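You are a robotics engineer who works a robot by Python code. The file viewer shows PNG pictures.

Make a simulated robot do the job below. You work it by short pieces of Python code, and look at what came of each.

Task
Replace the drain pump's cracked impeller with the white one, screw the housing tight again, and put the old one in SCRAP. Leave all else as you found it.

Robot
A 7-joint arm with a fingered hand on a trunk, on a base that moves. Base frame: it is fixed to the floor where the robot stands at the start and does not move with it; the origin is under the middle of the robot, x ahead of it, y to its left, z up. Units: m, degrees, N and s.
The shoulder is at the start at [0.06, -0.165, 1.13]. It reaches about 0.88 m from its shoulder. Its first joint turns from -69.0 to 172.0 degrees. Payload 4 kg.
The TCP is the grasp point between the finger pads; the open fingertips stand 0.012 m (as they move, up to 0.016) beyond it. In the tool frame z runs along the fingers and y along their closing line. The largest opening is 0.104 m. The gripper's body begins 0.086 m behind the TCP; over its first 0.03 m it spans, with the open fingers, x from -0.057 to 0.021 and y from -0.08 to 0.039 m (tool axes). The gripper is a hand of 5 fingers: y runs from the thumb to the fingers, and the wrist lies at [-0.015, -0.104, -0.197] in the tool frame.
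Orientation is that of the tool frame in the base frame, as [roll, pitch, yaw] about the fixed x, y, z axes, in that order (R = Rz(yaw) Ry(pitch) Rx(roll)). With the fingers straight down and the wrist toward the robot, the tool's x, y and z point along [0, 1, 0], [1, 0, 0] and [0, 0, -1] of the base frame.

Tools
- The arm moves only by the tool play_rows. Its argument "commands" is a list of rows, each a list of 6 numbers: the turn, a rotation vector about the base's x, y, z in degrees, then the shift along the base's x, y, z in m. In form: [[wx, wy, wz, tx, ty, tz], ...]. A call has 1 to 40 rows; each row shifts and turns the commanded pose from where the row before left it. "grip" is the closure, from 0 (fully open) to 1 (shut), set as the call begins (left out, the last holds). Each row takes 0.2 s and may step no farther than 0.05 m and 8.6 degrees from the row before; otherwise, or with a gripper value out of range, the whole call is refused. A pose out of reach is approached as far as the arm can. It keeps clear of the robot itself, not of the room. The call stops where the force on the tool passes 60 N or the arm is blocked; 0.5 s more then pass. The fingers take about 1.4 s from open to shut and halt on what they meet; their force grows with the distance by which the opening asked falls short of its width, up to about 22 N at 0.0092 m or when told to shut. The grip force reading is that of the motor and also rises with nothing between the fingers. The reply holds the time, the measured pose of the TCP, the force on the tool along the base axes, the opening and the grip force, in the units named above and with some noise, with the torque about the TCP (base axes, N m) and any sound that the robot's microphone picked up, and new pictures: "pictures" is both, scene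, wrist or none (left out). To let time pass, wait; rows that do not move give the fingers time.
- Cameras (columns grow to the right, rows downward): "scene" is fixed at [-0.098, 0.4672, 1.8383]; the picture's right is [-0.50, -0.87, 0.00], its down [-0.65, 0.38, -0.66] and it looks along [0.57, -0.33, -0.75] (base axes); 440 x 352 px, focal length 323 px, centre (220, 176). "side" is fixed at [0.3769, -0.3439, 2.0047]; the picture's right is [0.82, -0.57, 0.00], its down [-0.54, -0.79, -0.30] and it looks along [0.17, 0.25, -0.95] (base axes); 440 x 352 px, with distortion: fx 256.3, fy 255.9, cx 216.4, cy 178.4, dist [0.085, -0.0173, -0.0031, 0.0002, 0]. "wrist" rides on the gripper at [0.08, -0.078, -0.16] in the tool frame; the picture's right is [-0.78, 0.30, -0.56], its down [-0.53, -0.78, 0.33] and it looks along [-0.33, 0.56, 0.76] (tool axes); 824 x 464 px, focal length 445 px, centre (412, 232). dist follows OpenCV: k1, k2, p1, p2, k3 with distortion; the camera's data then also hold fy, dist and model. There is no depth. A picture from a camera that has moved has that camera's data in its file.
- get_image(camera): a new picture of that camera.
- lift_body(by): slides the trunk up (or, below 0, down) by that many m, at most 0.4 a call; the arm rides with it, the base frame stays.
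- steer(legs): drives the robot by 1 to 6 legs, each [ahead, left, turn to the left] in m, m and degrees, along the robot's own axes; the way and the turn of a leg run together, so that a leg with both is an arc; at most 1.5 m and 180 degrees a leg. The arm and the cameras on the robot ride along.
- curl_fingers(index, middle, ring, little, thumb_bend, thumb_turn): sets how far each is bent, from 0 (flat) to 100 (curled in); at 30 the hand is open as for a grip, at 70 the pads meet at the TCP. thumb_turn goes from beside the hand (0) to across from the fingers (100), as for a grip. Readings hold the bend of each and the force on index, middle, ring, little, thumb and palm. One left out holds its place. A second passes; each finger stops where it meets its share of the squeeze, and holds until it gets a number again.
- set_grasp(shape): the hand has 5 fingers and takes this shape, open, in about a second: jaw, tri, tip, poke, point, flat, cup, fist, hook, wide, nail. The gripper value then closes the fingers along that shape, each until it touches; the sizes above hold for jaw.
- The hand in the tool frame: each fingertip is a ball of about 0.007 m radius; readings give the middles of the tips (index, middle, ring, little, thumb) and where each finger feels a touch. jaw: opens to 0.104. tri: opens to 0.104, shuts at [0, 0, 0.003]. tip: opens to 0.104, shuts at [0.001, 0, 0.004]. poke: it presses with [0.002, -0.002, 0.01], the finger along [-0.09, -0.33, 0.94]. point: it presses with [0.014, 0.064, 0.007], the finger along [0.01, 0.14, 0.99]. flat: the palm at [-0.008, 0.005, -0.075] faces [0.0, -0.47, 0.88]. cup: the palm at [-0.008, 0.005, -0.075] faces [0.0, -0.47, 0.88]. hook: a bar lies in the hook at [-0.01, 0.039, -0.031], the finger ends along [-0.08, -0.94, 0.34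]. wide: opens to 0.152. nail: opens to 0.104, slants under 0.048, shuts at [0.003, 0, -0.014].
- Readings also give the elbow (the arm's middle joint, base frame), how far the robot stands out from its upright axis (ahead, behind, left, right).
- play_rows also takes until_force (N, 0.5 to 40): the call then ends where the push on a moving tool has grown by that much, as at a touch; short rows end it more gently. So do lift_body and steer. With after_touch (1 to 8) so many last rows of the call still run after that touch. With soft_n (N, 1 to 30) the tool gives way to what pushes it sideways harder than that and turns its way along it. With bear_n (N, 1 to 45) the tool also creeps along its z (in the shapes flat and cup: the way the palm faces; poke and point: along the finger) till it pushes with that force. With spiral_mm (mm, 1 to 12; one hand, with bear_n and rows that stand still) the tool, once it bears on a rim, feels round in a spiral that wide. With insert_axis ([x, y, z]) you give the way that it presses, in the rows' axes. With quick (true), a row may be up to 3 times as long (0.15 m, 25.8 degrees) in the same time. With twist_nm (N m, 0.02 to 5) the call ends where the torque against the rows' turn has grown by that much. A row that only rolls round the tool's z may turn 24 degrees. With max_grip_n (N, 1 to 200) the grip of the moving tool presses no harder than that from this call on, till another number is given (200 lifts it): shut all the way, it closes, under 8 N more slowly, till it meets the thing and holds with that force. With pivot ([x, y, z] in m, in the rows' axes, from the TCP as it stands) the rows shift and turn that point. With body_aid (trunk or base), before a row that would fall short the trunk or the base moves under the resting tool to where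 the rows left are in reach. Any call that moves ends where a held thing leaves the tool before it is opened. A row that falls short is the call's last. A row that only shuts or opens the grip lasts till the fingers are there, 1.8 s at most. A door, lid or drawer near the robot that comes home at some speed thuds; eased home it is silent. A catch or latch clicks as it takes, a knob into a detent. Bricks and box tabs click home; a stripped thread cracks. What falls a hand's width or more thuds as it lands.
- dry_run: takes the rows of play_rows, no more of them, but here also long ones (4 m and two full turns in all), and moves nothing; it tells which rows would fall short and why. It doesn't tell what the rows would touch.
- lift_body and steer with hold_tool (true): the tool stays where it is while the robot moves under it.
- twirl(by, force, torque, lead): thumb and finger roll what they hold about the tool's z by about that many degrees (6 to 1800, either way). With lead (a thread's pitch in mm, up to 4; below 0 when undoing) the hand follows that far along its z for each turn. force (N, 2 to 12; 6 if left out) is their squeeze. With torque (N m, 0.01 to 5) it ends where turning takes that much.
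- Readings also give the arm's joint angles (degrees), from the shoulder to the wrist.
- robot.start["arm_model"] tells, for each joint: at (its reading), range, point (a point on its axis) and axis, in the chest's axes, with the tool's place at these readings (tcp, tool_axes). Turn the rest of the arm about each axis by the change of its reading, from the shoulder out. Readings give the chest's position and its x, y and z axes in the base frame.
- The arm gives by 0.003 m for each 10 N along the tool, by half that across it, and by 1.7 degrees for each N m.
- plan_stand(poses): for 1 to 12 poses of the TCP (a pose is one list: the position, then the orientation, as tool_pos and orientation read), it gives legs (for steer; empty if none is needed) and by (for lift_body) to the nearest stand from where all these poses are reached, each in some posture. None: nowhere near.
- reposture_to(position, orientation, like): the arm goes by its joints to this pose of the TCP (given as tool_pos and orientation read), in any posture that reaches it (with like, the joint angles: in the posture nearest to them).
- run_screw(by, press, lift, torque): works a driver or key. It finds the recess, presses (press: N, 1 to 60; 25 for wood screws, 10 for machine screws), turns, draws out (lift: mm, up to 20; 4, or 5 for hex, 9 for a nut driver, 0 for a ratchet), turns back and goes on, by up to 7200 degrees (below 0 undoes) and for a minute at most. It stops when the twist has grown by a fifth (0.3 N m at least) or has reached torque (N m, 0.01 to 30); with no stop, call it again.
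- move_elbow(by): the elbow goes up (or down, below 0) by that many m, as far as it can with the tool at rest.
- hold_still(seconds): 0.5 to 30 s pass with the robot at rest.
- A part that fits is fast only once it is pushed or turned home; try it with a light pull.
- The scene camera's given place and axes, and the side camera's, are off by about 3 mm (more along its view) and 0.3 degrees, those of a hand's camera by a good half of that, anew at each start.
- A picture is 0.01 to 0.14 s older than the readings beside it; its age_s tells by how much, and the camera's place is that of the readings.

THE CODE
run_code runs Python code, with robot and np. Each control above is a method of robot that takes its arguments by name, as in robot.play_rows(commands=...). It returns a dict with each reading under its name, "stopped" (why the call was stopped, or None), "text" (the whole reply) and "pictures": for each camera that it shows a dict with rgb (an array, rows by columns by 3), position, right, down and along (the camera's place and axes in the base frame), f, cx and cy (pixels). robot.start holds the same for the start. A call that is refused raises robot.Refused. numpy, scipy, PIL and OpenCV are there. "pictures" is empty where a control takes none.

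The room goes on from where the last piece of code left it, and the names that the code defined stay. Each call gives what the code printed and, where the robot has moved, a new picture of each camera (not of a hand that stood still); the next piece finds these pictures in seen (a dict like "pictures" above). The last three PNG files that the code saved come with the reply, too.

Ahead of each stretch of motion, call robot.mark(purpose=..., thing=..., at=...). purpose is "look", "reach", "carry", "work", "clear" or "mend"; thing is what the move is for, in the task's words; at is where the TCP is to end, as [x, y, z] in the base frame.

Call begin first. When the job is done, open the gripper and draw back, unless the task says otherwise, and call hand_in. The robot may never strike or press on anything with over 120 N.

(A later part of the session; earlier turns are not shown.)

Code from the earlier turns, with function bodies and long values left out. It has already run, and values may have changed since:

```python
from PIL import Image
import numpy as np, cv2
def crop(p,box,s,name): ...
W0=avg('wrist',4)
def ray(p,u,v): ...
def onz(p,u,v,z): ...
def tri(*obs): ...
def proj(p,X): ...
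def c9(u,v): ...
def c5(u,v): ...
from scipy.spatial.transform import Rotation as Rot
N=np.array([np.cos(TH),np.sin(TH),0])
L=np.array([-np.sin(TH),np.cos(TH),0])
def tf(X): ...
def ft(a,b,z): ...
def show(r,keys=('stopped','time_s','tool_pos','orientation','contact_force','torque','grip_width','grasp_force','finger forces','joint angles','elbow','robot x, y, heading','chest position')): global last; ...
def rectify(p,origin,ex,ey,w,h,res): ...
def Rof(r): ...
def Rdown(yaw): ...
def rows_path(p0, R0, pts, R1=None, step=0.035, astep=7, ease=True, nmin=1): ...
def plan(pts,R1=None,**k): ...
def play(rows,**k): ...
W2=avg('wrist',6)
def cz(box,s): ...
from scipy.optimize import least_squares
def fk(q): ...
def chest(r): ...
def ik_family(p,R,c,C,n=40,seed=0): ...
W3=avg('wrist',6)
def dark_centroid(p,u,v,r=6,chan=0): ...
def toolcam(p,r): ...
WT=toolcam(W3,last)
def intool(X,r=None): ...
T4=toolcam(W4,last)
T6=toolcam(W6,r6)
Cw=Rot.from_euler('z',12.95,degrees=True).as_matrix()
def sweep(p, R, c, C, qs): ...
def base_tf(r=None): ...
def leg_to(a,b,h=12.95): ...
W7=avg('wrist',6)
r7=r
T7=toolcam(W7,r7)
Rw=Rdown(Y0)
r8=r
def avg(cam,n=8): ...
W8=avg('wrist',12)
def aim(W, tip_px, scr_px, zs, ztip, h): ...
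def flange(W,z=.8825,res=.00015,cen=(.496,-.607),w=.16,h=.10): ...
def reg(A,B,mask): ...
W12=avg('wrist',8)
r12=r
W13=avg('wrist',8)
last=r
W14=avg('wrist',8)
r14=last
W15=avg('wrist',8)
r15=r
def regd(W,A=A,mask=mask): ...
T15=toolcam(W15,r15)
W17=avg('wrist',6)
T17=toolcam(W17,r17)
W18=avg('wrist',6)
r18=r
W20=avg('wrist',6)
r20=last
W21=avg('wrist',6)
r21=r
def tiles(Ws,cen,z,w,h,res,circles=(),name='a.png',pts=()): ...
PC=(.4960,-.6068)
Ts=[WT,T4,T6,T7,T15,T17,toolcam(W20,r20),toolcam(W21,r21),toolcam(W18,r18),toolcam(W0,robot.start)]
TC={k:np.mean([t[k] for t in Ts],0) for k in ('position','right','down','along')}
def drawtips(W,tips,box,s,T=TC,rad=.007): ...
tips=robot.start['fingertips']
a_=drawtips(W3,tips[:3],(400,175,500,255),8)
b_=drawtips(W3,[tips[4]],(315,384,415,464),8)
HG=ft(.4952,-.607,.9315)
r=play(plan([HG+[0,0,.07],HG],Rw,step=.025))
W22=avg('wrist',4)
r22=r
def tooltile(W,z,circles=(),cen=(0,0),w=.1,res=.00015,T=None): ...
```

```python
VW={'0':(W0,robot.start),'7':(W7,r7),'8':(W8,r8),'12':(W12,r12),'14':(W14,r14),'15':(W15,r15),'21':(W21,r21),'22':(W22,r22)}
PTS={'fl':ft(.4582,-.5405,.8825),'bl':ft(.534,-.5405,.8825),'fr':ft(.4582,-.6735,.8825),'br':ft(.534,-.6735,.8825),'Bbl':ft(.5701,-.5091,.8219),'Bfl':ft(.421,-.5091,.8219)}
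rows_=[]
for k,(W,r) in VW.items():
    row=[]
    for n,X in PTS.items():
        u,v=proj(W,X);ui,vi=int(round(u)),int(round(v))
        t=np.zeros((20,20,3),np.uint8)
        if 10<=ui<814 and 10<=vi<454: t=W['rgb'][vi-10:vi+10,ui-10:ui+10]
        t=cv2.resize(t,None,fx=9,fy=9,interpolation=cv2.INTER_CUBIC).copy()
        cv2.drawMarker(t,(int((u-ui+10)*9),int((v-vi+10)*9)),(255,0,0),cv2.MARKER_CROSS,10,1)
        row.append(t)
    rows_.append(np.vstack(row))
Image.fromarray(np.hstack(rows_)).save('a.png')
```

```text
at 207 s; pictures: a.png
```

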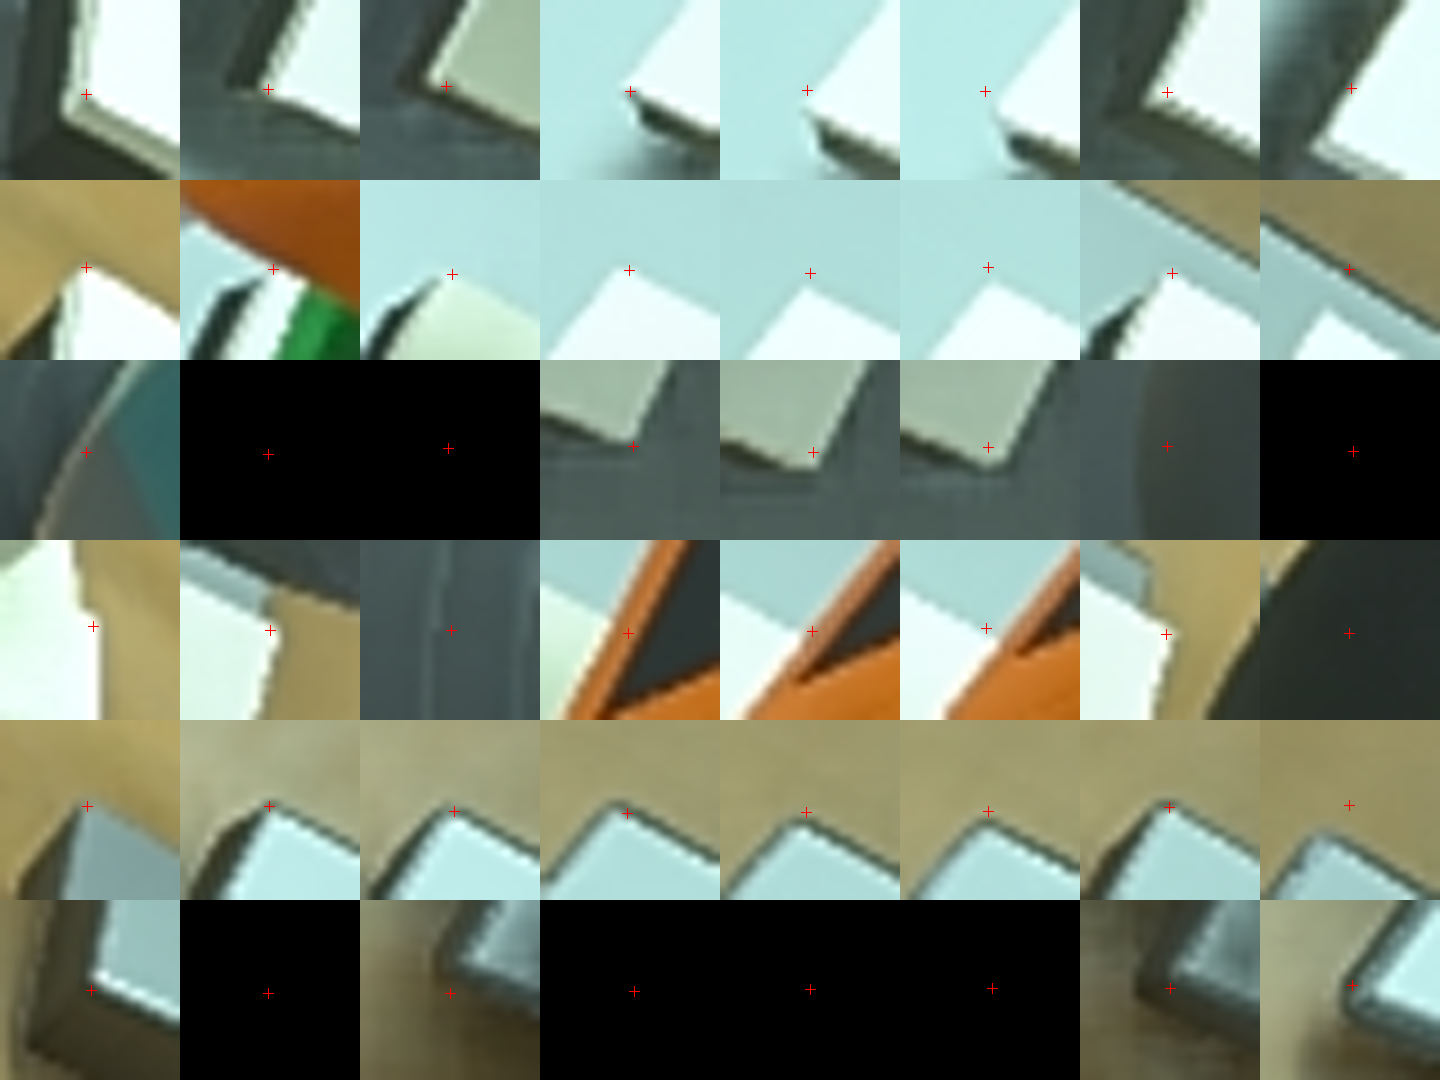

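```python
d=ft(-.001,-.001,-.002)
r=play([[0,0,0,*d],[0]*6],grip=1.0)
r=play([[0]*6]) if r['grasp_force']<15 else r
print(r['fingertips'])
W23=avg('wrist',4);r23=r
robot.mark(purpose='carry',thing='pump housing, off the pump onto the table',at=list(map(float,ft(.49,-.39,.855))))
r=play([[0,0,0,0,0,.002]]*7,until_force=10)
W24=avg('wrist',4);r24=r
crop(W23,(170,190,470,464),3,'a.png');crop(W24,(170,190,470,464),3,'b.png')
```

```text
stopped None
time_s 207.6
tool_pos [0.6181, -0.4803, 0.9306]
orientation [-179.9, -0.1, 102.8]
contact_force [-0.4, 0.9, -0.3]
torque [-0.01, 0.03, 0.0]
grip_width 0.0486
grasp_force 0.1
finger forces [0.1, 0.1, 0.1, 0.0, 0.1, 0.1]
joint angles [28.4, 51.8, -44.1, 112.4, 29.7, -68.0, 47.1]
elbow [0.3233, -0.7694, 1.1151]
robot x, y, heading [0.0635, -0.3919, 11.3]
chest position [0.0677, -0.3936, 1.3027]
* joints allow a turn about the tool's z of [120.0, -210.0]
table frame [ 0.4947 -0.6066  0.9306]
stopped None
time_s 208.4
tool_pos [0.6184, -0.4802, 0.9309]
orientation [-179.9, -0.1, 102.8]
contact_force [-0.2, -0.5, 0.4]
torque [-0.02, -0.01, 0.01]
grip_width 0.0294
grasp_force 0.1
finger forces [1.1, 0.4, 0.1, 0.1, 1.2, 0.1]
joint angles [28.5, 51.8, -44.1, 112.4, 29.7, -68.0, 47.1]
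elbow [0.3219, -0.7701, 1.1154]
robot x, y, heading [0.0635, -0.3919, 11.3]
chest position [0.0677, -0.3935, 1.3027]
* mean force [0.34, 0.0, -0.26]
* touch [[0.0079, 0.0144, 0.0039], [-0.0064, 0.0132, 0.0037], None, None, [0.0009, -0.0184, 0.0032]]
* joints allow a turn about the tool's z of [120.0, -210.0]
table frame [ 0.4951 -0.6066  0.9309]
[[0.0094, 0.0207, 0.0039], [-0.0093, 0.0199, 0.0045], [-0.0254, -0.0061, -0.0555], [-0.0362, -0.0091, -0.0617], [0.0, -0.0251, 0.0025]]
stopped None
time_s 210.3
tool_pos [0.6175, -0.4811, 0.9453]
orientation [-179.9, -0.1, 102.8]
contact_force [0.2, -0.1, -0.7]
torque [0.01, 0.02, 0.0]
grip_width 0.024
grasp_force 15.1
finger forces [11.3, 5.6, 0.0, 0.0, 16.3, 0.0]
joint angles [29.5, 52.4, -43.4, 113.8, 31.2, -69.7, 46.9]
elbow [0.3246, -0.7714, 1.1194]
robot x, y, heading [0.0635, -0.3918, 11.3]
chest position [0.0677, -0.3934, 1.3028]
* touch [[0.0075, 0.0147, 0.004], [-0.006, 0.0138, 0.0044], None, None, [0.0016, -0.0169, 0.0023]]
* joints allow a turn about the tool's z of [60.0, -210.0]
table frame [ 0.494  -0.6072  0.9453]
at 211 s; pictures: scene, wrist, side, a.png, b.png
```

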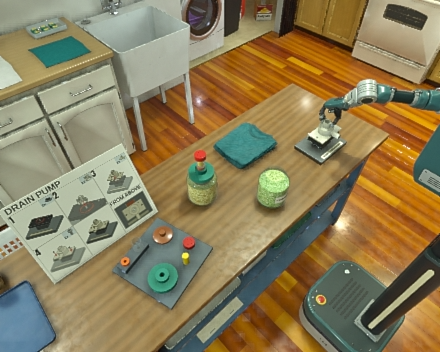

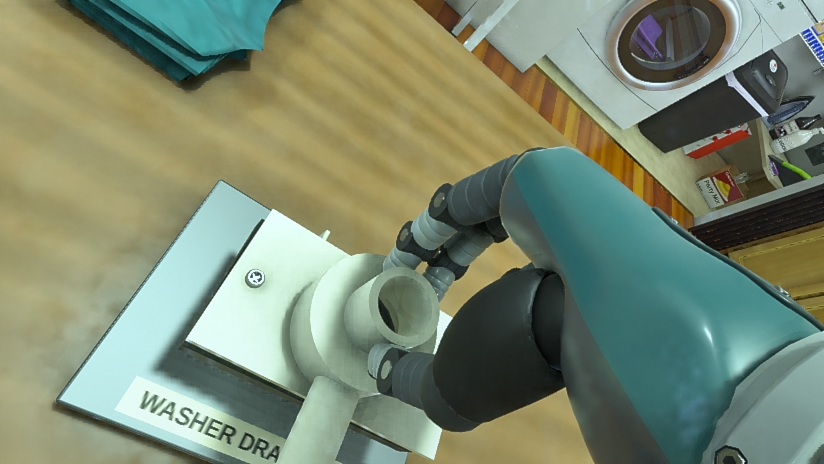

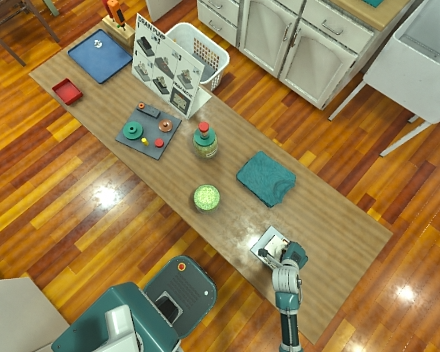

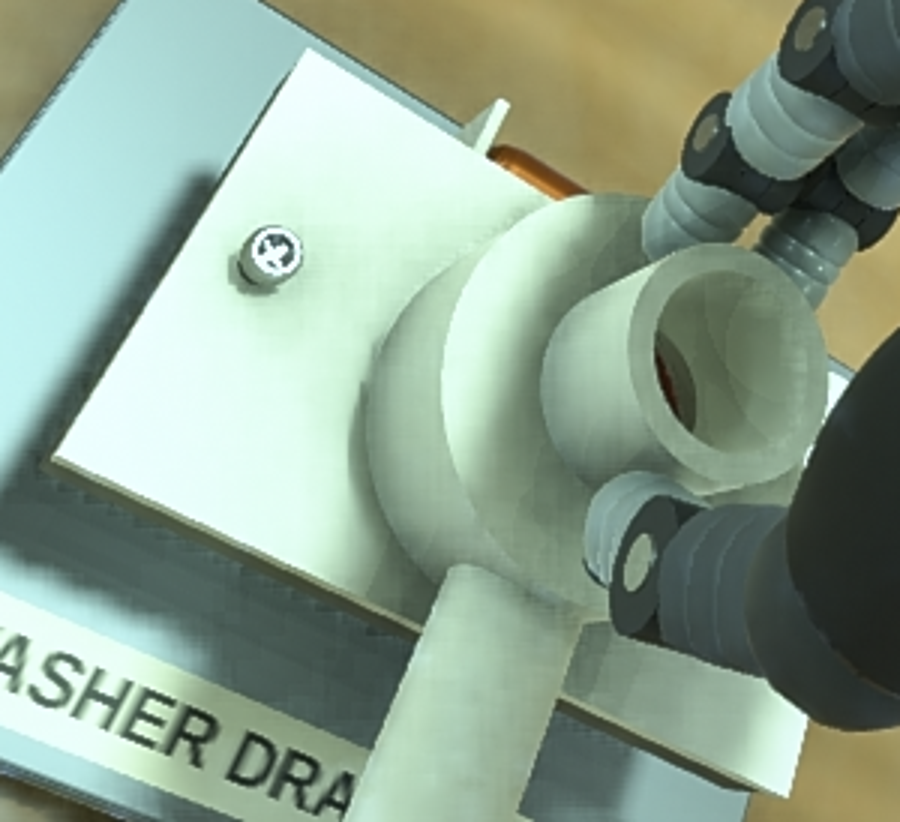

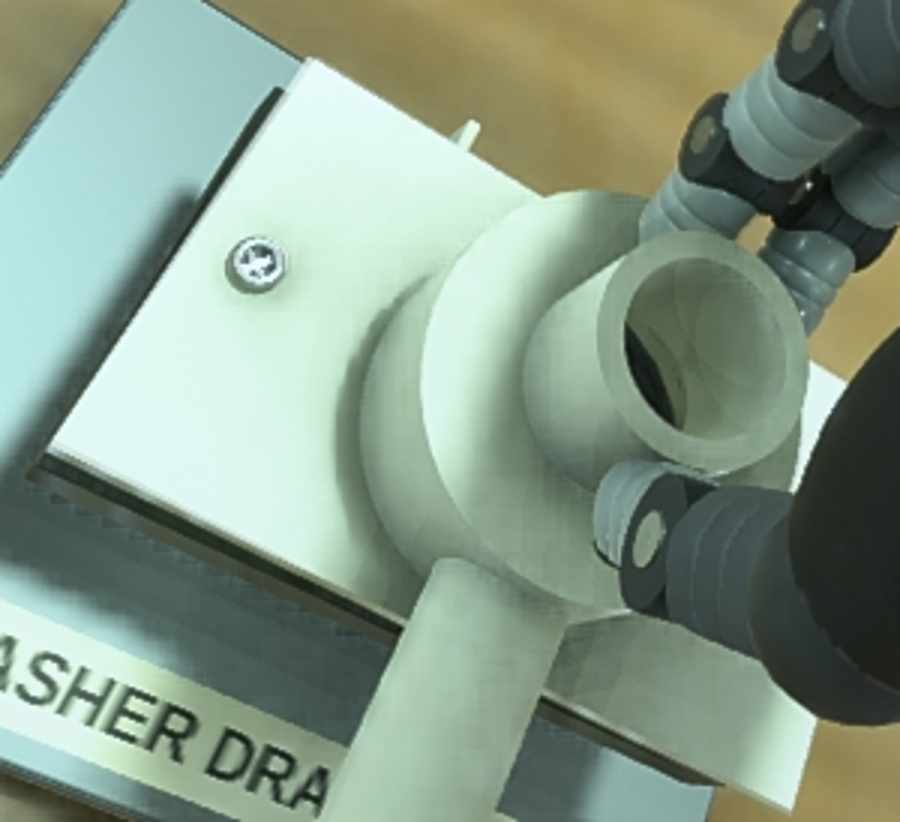

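```python
def mk(W,T=None):
    T=dict(TC);T['rgb']=W['rgb'];return T
# housing model: origin at flange top centre; axes a,b,z
HM={'bl':(.0379,.0665,0),'fl':(-.0379,.0665,0),'fr':(-.0379,-.0665,0),'top':(0,0,.0575)}
def pnp(px,model,x0=None):
    # pose of the model in the tool frame; nominal: a->y, b->x, z->-z
    R0=np.array([[0,1,0],[1,0,0],[0,0,-1.]])
    def f(x):
        R=Rot.from_rotvec(x[3:],degrees=True).as_matrix()@R0
        return np.concatenate([proj(TC,x[:3]+R@np.array(model[k]))-np.array(v) for k,v in px.items()])
    s=least_squares(f,np.r_[0,0,.05,0,0,0] if x0 is None else x0,x_scale=[.001]*3+[1]*3)
    return s.x,np.abs(s.fun).max().round(2)
c3=cz((170,190),3)
print(pnp(dict(bl=c3(308,47),fl=c3(54,457),fr=c3(788,796),top=c3(729,363)),HM))
print(pnp(dict(bl=c3(313,58),fl=c3(50,449),fr=c3(791,808),top=c3(703,351)),HM))
W24b=avg('wrist',4);crop(W24b,(170,190,470,464),4,'a.png')
```

```text
(array([-0.0003,  0.0012,  0.0485, -1.5828, -1.0864, -0.6796]), np.float64(0.06))
(array([-0.0006,  0.0011,  0.0499, -1.2295, -5.0032,  1.1225]), np.float64(0.64))
at 211 s; pictures: a.png
```

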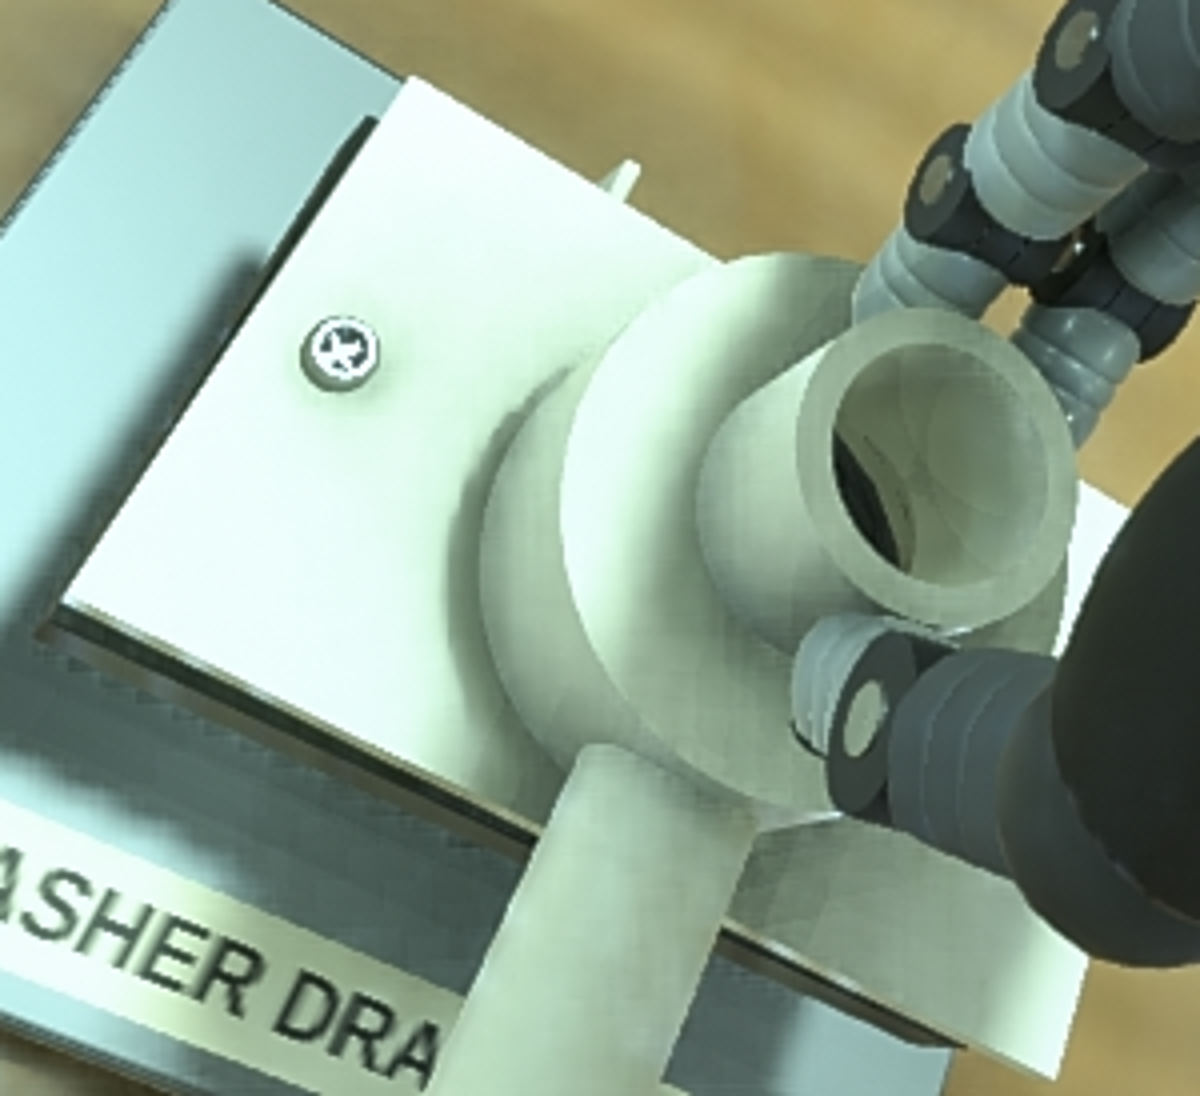

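```python
w=4.0*N
rows=[[*(w*.25),0,0,.006]]*4+[[0,0,0,0,0,.008]]*2
r=play(rows,until_force=6,pivot=[0,0,-.05])
if not r['stopped']:
    p0=np.array(r['tool_pos'])
    PARK=ft(.49,-.385,.875)
    r=play(plan([p0+[0,0,.025],ft(.49,-.41,1.01),ft(.49,-.385,.95),PARK],None,step=.025))
W25=avg('wrist',4);r25=last;print(last['fingertips'])
crop(W25,(170,190,470,464),4,'a.png')
S25=avg('scene',6);crop(S25,(260,90,360,190),10,'b.png')
```

```text
stopped None
time_s 212.7
tool_pos [0.6178, -0.4841, 0.9853]
orientation [179.9, -3.9, 102.9]
contact_force [0.0, -0.5, -0.8]
torque [0.01, 0.02, 0.01]
grip_width 0.0238
grasp_force 21.6
finger forces [13.4, 6.2, 0.0, 0.1, 19.1, 0.0]
joint angles [32.2, 56.1, -41.1, 116.4, 39.2, -69.8, 47.1]
elbow [0.3264, -0.7876, 1.1401]
robot x, y, heading [0.0635, -0.3919, 11.3]
chest position [0.0679, -0.3938, 1.3024]
* touch [[0.0095, 0.0145, 0.0036], [-0.0052, 0.0124, 0.0059], None, None, [0.0007, -0.0166, 0.0038]]
* joints allow a turn about the tool's z of [60.0, -210.0]
table frame [ 0.4936 -0.6102  0.9853]
stopped None
time_s 216.4
tool_pos [0.5644, -0.2649, 0.873]
orientation [180.0, -3.9, 103.0]
contact_force [-0.1, 0.5, -0.5]
torque [-0.01, -0.02, -0.01]
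grip_width 0.0238
grasp_force 21.7
finger forces [14.2, 6.6, 0.1, 0.1, 18.7, 0.0]
joint angles [34.2, 23.0, -62.2, 101.8, 9.8, -76.5, 63.6]
elbow [0.3611, -0.619, 1.0426]
robot x, y, heading [0.0635, -0.3919, 11.3]
chest position [0.068, -0.3926, 1.3034]
* touch [[0.0075, 0.0148, 0.0038], [-0.0046, 0.013, 0.0047], None, None, [0.0015, -0.0172, 0.0036]]
* joints allow a turn about the tool's z of [70.0, -220.0]
table frame [ 0.4907 -0.3846  0.873 ]
[[0.0095, 0.0189, 0.0037], [-0.0083, 0.0173, 0.0028], [-0.0251, -0.0037, -0.0647], [-0.0364, -0.0052, -0.0698], [0.0015, -0.0216, 0.0023]]
at 216 s; pictures: scene, wrist, side, a.png, b.png
```

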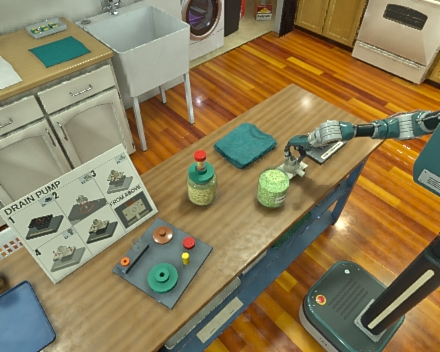

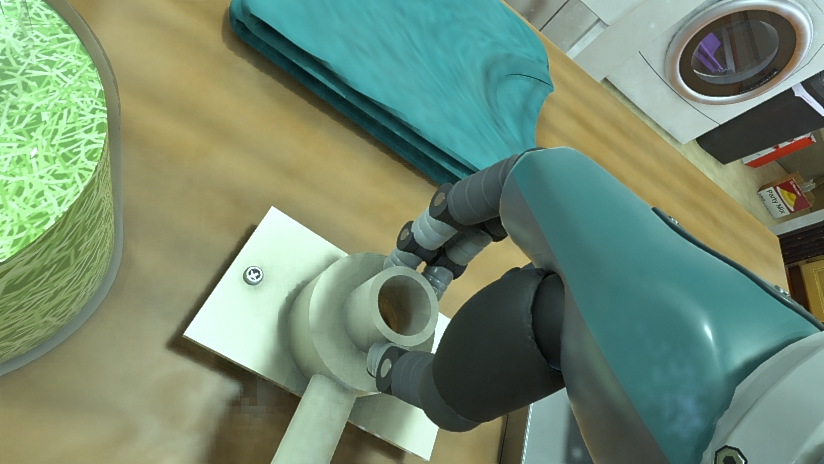

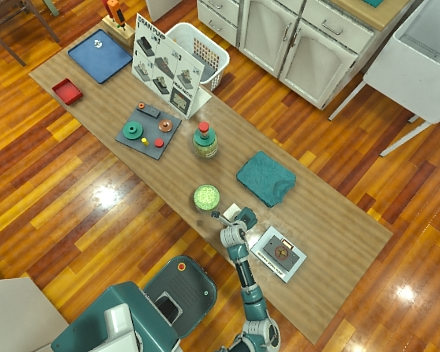

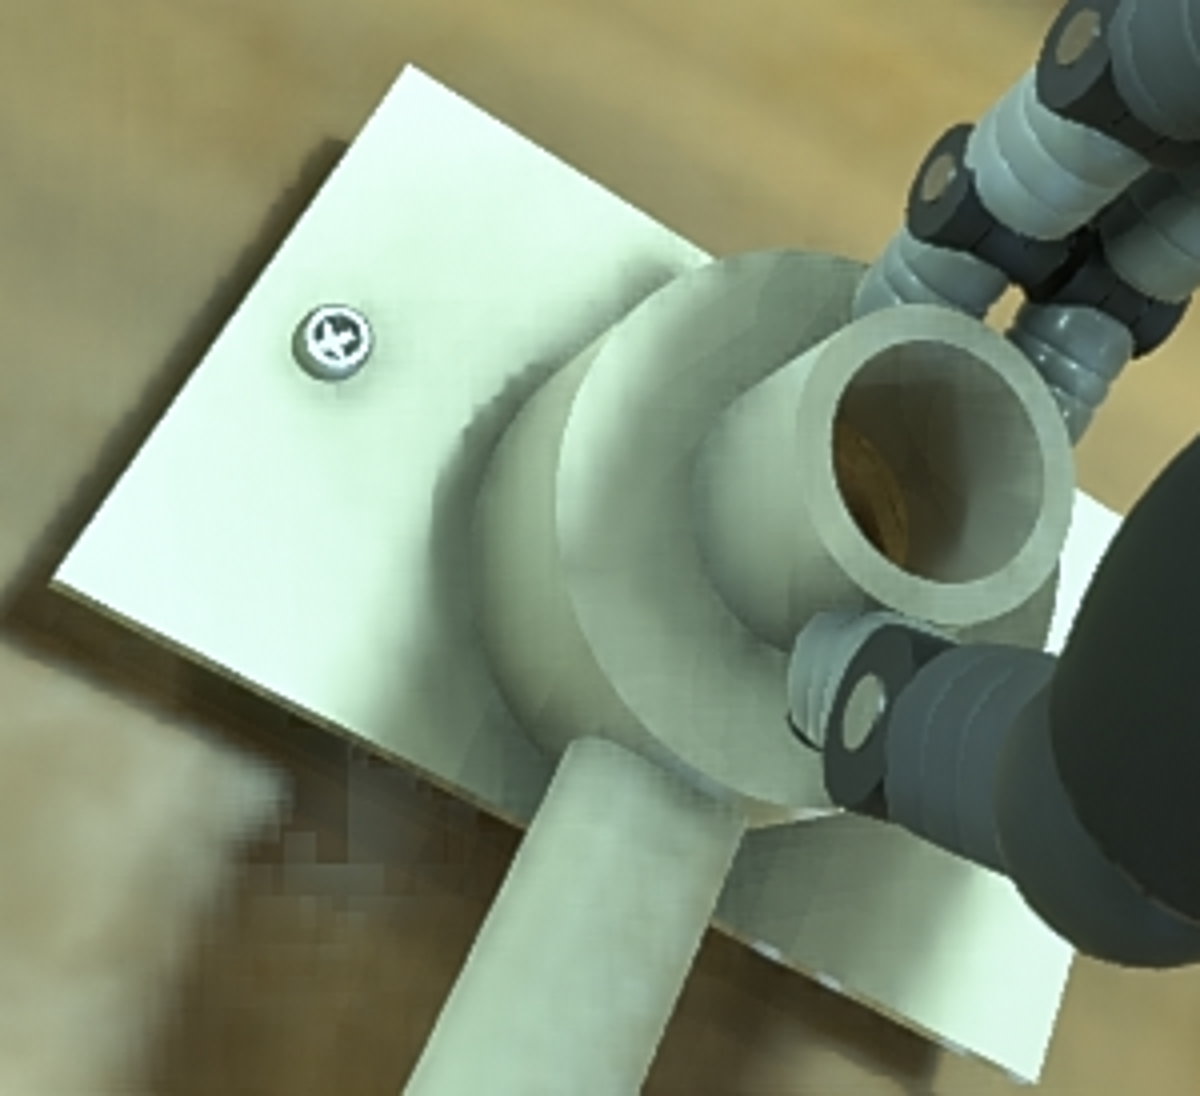

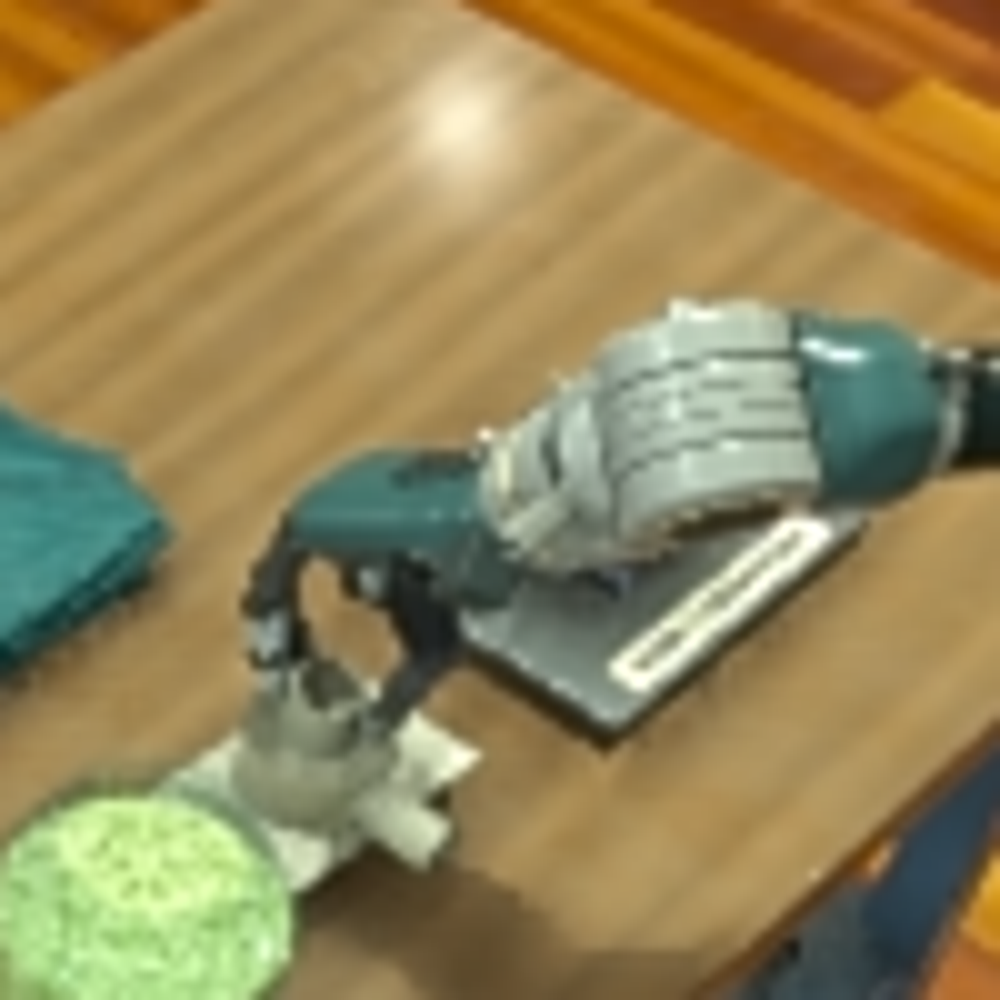

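```python
c4=cz((170,190),4)
x,e=pnp(dict(bl=c4(408,63),fl=c4(51,578),fr=c4(1037,1081),top=c4(938,461)),HM);print(x,e)
R0=np.array([[0,1,0],[1,0,0],[0,0,-1.]])
def obj_world(x,r=None):
    r=r or last
    R=Rof(r).as_matrix()@Rot.from_rotvec(x[3:],degrees=True).as_matrix()@R0
    p=np.array(r['tool_pos'])+Rof(r).apply(x[:3])
    return tf(p),Rot.from_matrix(Cw.T@R).as_rotvec(degrees=True)
print(obj_world(x))
r=play([[0,0,0,0,0,-.004]]*2+[[0,0,0,0,0,-.002]]*9,until_force=3)
W26=avg('wrist',4);r26=last
crop(W26,(170,190,470,464),4,'a.png')
```

```text
[ 0.0015  0.0006  0.049  -0.4319 -3.6265  1.8142] 0.42
(array([ 0.4913, -0.3798,  0.8242]), array([ 0.2734, -0.3697, -1.7776]))
stopped stopped in row 10: the force on the tool changed by as much as was asked; the commanded pose now lies on the row's line, as far along as the tool got
time_s 219.0
tool_pos [0.5654, -0.2658, 0.8553]
orientation [179.9, -3.9, 102.9]
contact_force [0.4, 0.1, 0.2]
torque [-0.02, -0.02, 0.01]
grip_width 0.0231
grasp_force 22.2
finger forces [15.6, 8.1, 0.1, 0.1, 19.5, 0.1]
joint angles [32.9, 22.4, -62.6, 99.1, 8.2, -73.7, 63.9]
elbow [0.3566, -0.6168, 1.0372]
robot x, y, heading [0.0635, -0.3919, 11.3]
chest position [0.0679, -0.3925, 1.3033]
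* touch [[0.0071, 0.014, 0.0045], [-0.0053, 0.0126, 0.0044], None, None, [0.0024, -0.017, 0.0027]]
* joints allow a turn about the tool's z of [80.0, -210.0]
* stopped in row 10 the force on the tool changed by as much as was asked; the commanded pose now lies on the row's line, as far along as the tool got
table frame [ 0.4915 -0.3857  0.8553]
at 219 s; pictures: scene, wrist, side, a.png
```

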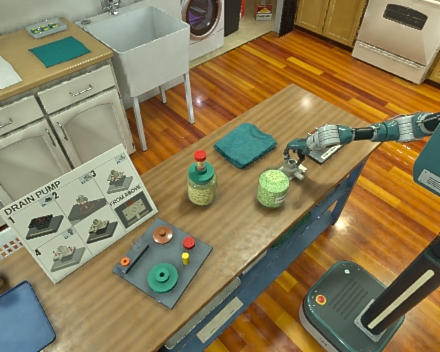

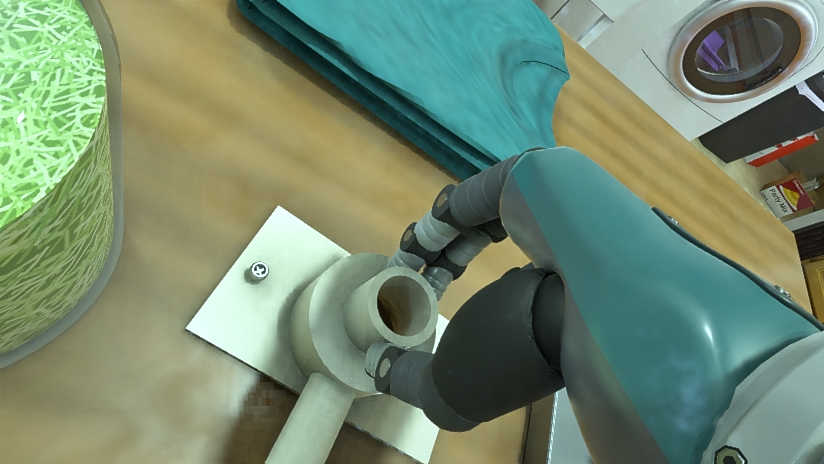

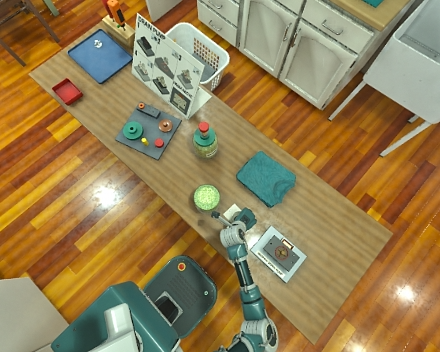

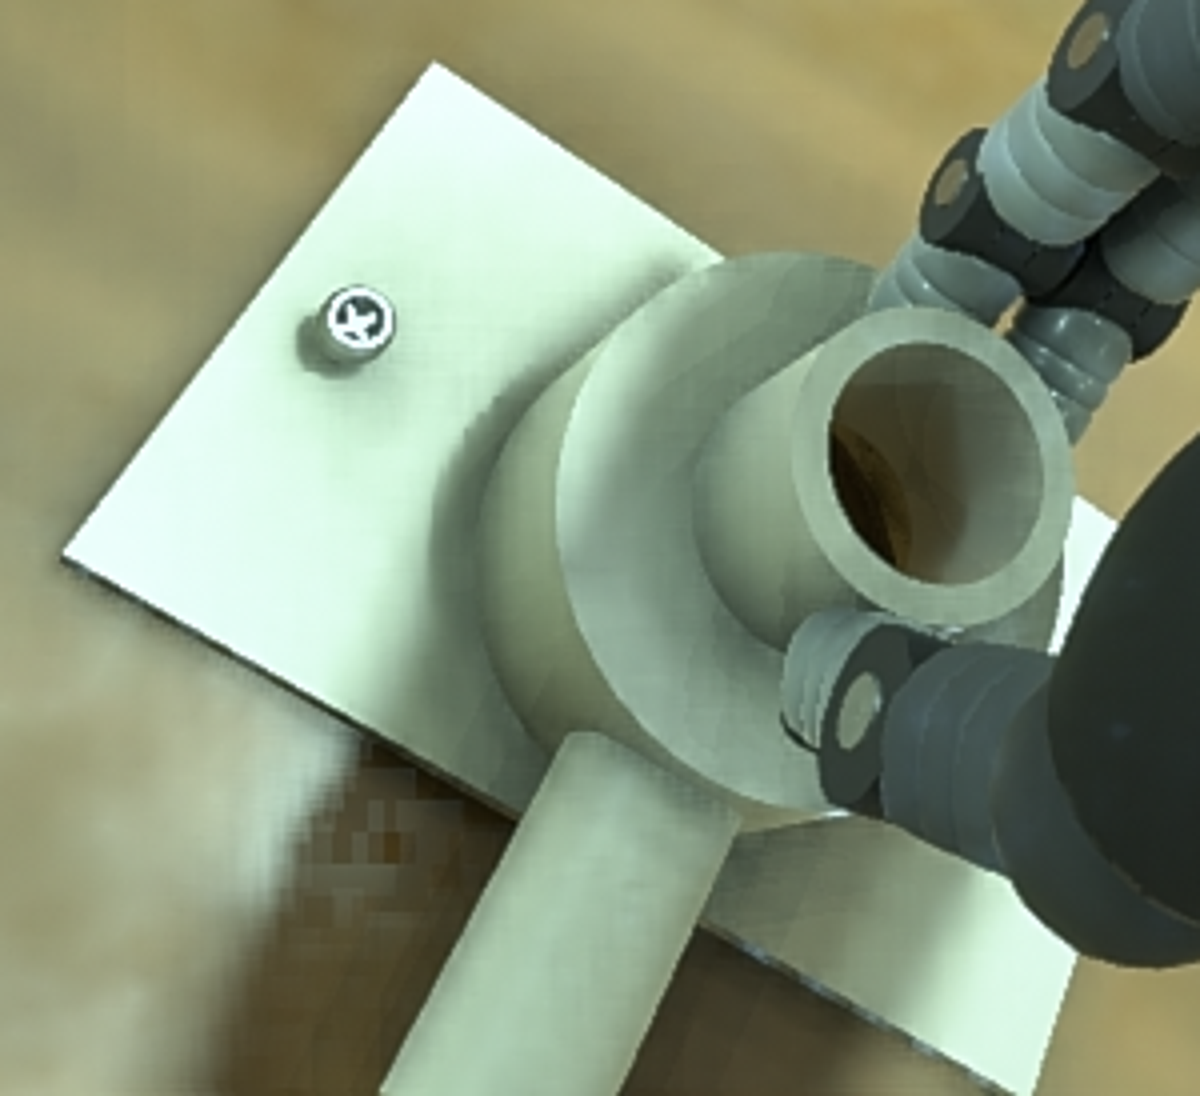

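```python
robot.mark(purpose='clear',thing='pump housing',at=list(map(float,ft(.49,-.39,.93))))
r=play([[0]*6],grip=0.45)
print(r['fingertips'])
W27=avg('wrist',4);r27=last
robot.mark(purpose='reach',thing='cracked impeller',at=list(map(float,ft(.495,-.607,.90))))
p0=np.array(last['tool_pos'])
r=play(plan([p0+[0,0,.10],ft(.49,-.50,1.0),ft(.495,-.607,.99)],Rw,step=.03))
W28=avg('wrist',6);r28=last
crop(W28,(220,230,460,450),5,'a.png')
crop(W27,(170,190,470,464),3,'b.png')
```

```text
stopped None
time_s 220.6
tool_pos [0.5647, -0.2649, 0.8539]
orientation [179.9, -3.9, 102.9]
contact_force [0.6, 0.1, 0.0]
torque [0.01, 0.0, -0.02]
grip_width 0.0568
grasp_force 0.0
finger forces [0.0, 0.0, 0.0, 0.0, 0.0, 0.1]
joint angles [32.9, 22.5, -62.5, 99.0, 8.3, -73.6, 63.8]
elbow [0.3572, -0.6166, 1.038]
robot x, y, heading [0.0635, -0.3919, 11.3]
chest position [0.0679, -0.3926, 1.3034]
* mean force [-0.01, -0.14, 0.22]
* joints allow a turn about the tool's z of [80.0, -210.0]
table frame [ 0.491  -0.3847  0.8539]
[[0.0094, 0.0355, 0.0037], [-0.0085, 0.0364, 0.0048], [-0.0248, -0.0077, -0.0564], [-0.0373, -0.008, -0.0622], [-0.0001, -0.037, 0.0034]]
stopped None
time_s 223.6
tool_pos [0.6183, -0.4811, 0.9913]
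orientation [-179.9, 0.1, 102.8]
contact_force [0.2, -0.2, -0.3]
torque [0.0, -0.01, 0.02]
grip_width 0.0569
grasp_force 0.0
finger forces [0.0, 0.0, 0.0, 0.0, 0.1, 0.0]
joint angles [34.7, 54.2, -42.6, 117.0, 36.5, -75.0, 46.6]
elbow [0.3385, -0.7797, 1.1394]
robot x, y, heading [0.0635, -0.3919, 11.3]
chest position [0.0685, -0.3944, 1.3033]
* joints allow a turn about the tool's z of [120.0, -210.0]
table frame [ 0.4948 -0.6074  0.9913]
at 224 s; pictures: scene, wrist, side, a.png, b.png
```

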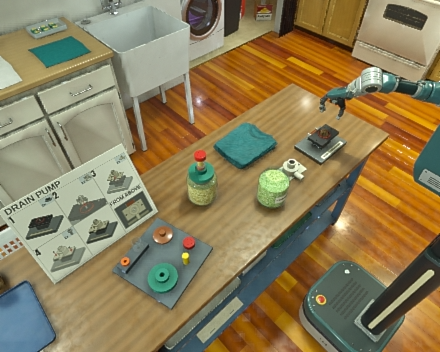

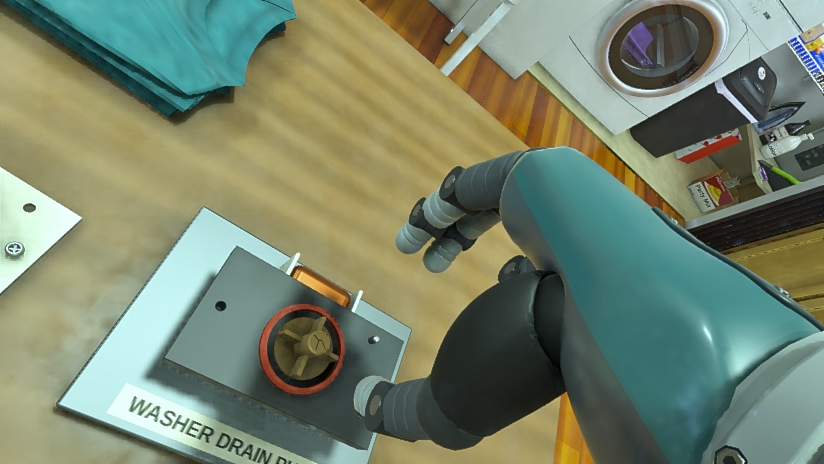

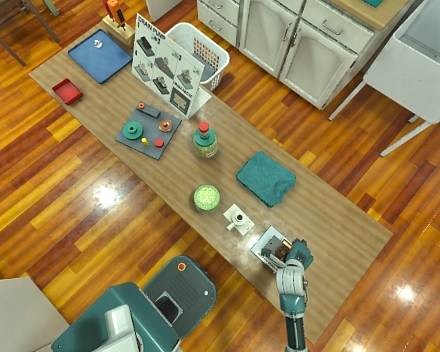

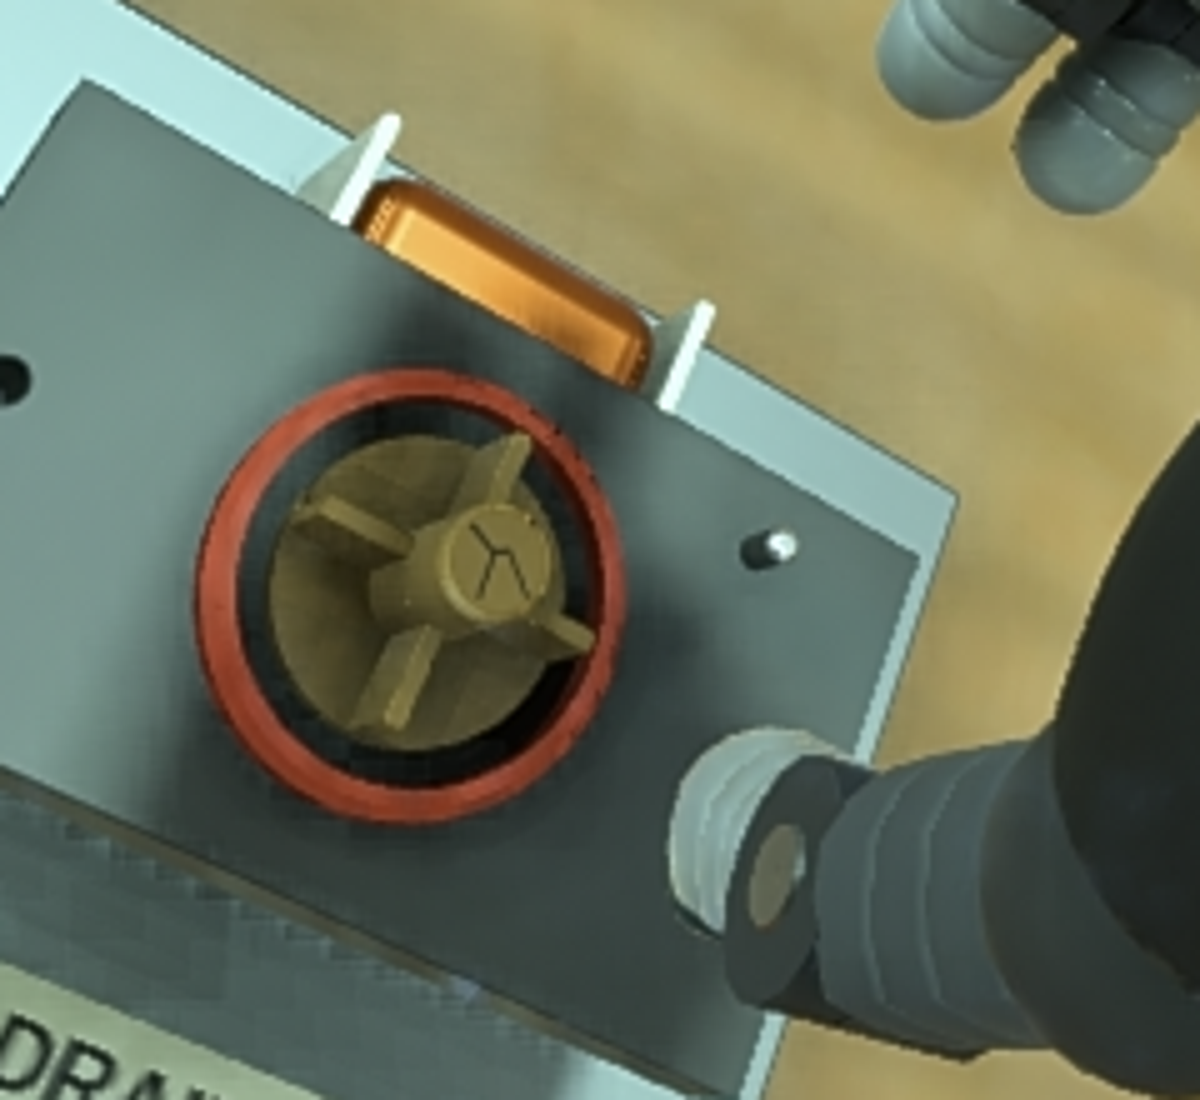

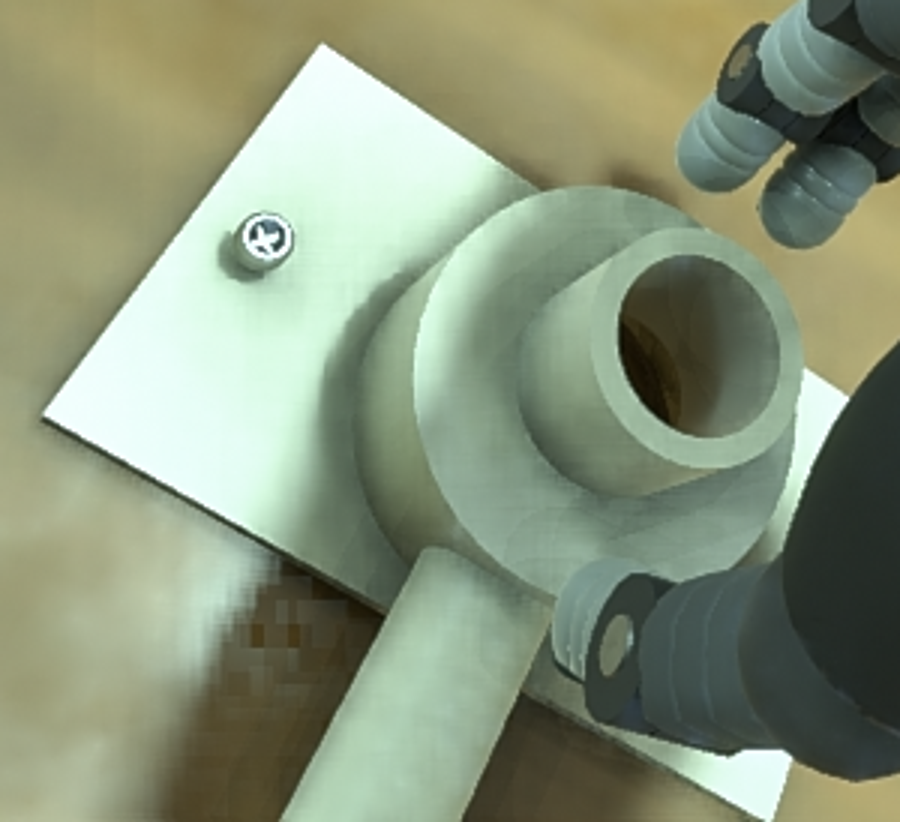

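```python
c5=cz((220,230),5)
# motor plate pose in the tool frame from its corners and the base's corners
PM={'bl':(.0379,.0665,0),'fl':(-.0379,.0665,0),'br':(.0379,-.0665,0)}
for z in (.877,.879,.881):
    print(z,[tf(onz(W28,*p,z))[:2] for p in (c5(85,79),(165.3,357.5),c5(920,556),(220.7,306),c5(757,553),c5(412,596))])
print('crack junction',[ (z,tf(onz(W28,*c5(498,556),z))[:2],tf(onz(W13,*proj(W13,ft(.496+.05-299*.00015,-.607+.08-552*.00015,.8825)),z))[:2]) for z in (.90,.905,.91)])
a_=tiles([W28],PC,.879,.16,.1,.00015,(.019,.0235,.029),None)
Image.fromarray(a_).save('a.png')
Image.fromarray(np.hstack([tiles([W28],PC,z,.06,.06,.00015,(.0075,.02),None) for z in (.883,.896,.902,.908)])).save('b.png')
IC=(.7005,.8485)
Image.fromarray(np.vstack([tiles([W2,W3,W17,W20],IC,z,.06,.06,.00015,(.0075,.02),None) for z in (.806,.82,.83)])).save('c.png')
```

```text
0.877 [array([ 0.5322, -0.5412]), array([ 0.4578, -0.5415]), array([ 0.533 , -0.6742]), array([ 0.4949, -0.5519]), array([ 0.5214, -0.6499]), array([ 0.4946, -0.6078])]
0.879 [array([ 0.5314, -0.5411]), array([ 0.4575, -0.5414]), array([ 0.5322, -0.6731]), array([ 0.4944, -0.5517]), array([ 0.5206, -0.649 ]), array([ 0.494 , -0.6072])]
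0.881 [array([ 0.5305, -0.5411]), array([ 0.4572, -0.5413]), array([ 0.5313, -0.6721]), array([ 0.4938, -0.5516]), array([ 0.5199, -0.6481]), array([ 0.4935, -0.6066])]
crack junction [(0.9, array([ 0.4969, -0.6086]), array([ 0.4969, -0.6085])), (0.905, array([ 0.4953, -0.607 ]), array([ 0.4957, -0.6081])), (0.91, array([ 0.4937, -0.6054]), array([ 0.4945, -0.6078]))]
at 224 s; pictures: a.png, b.png, c.png
```

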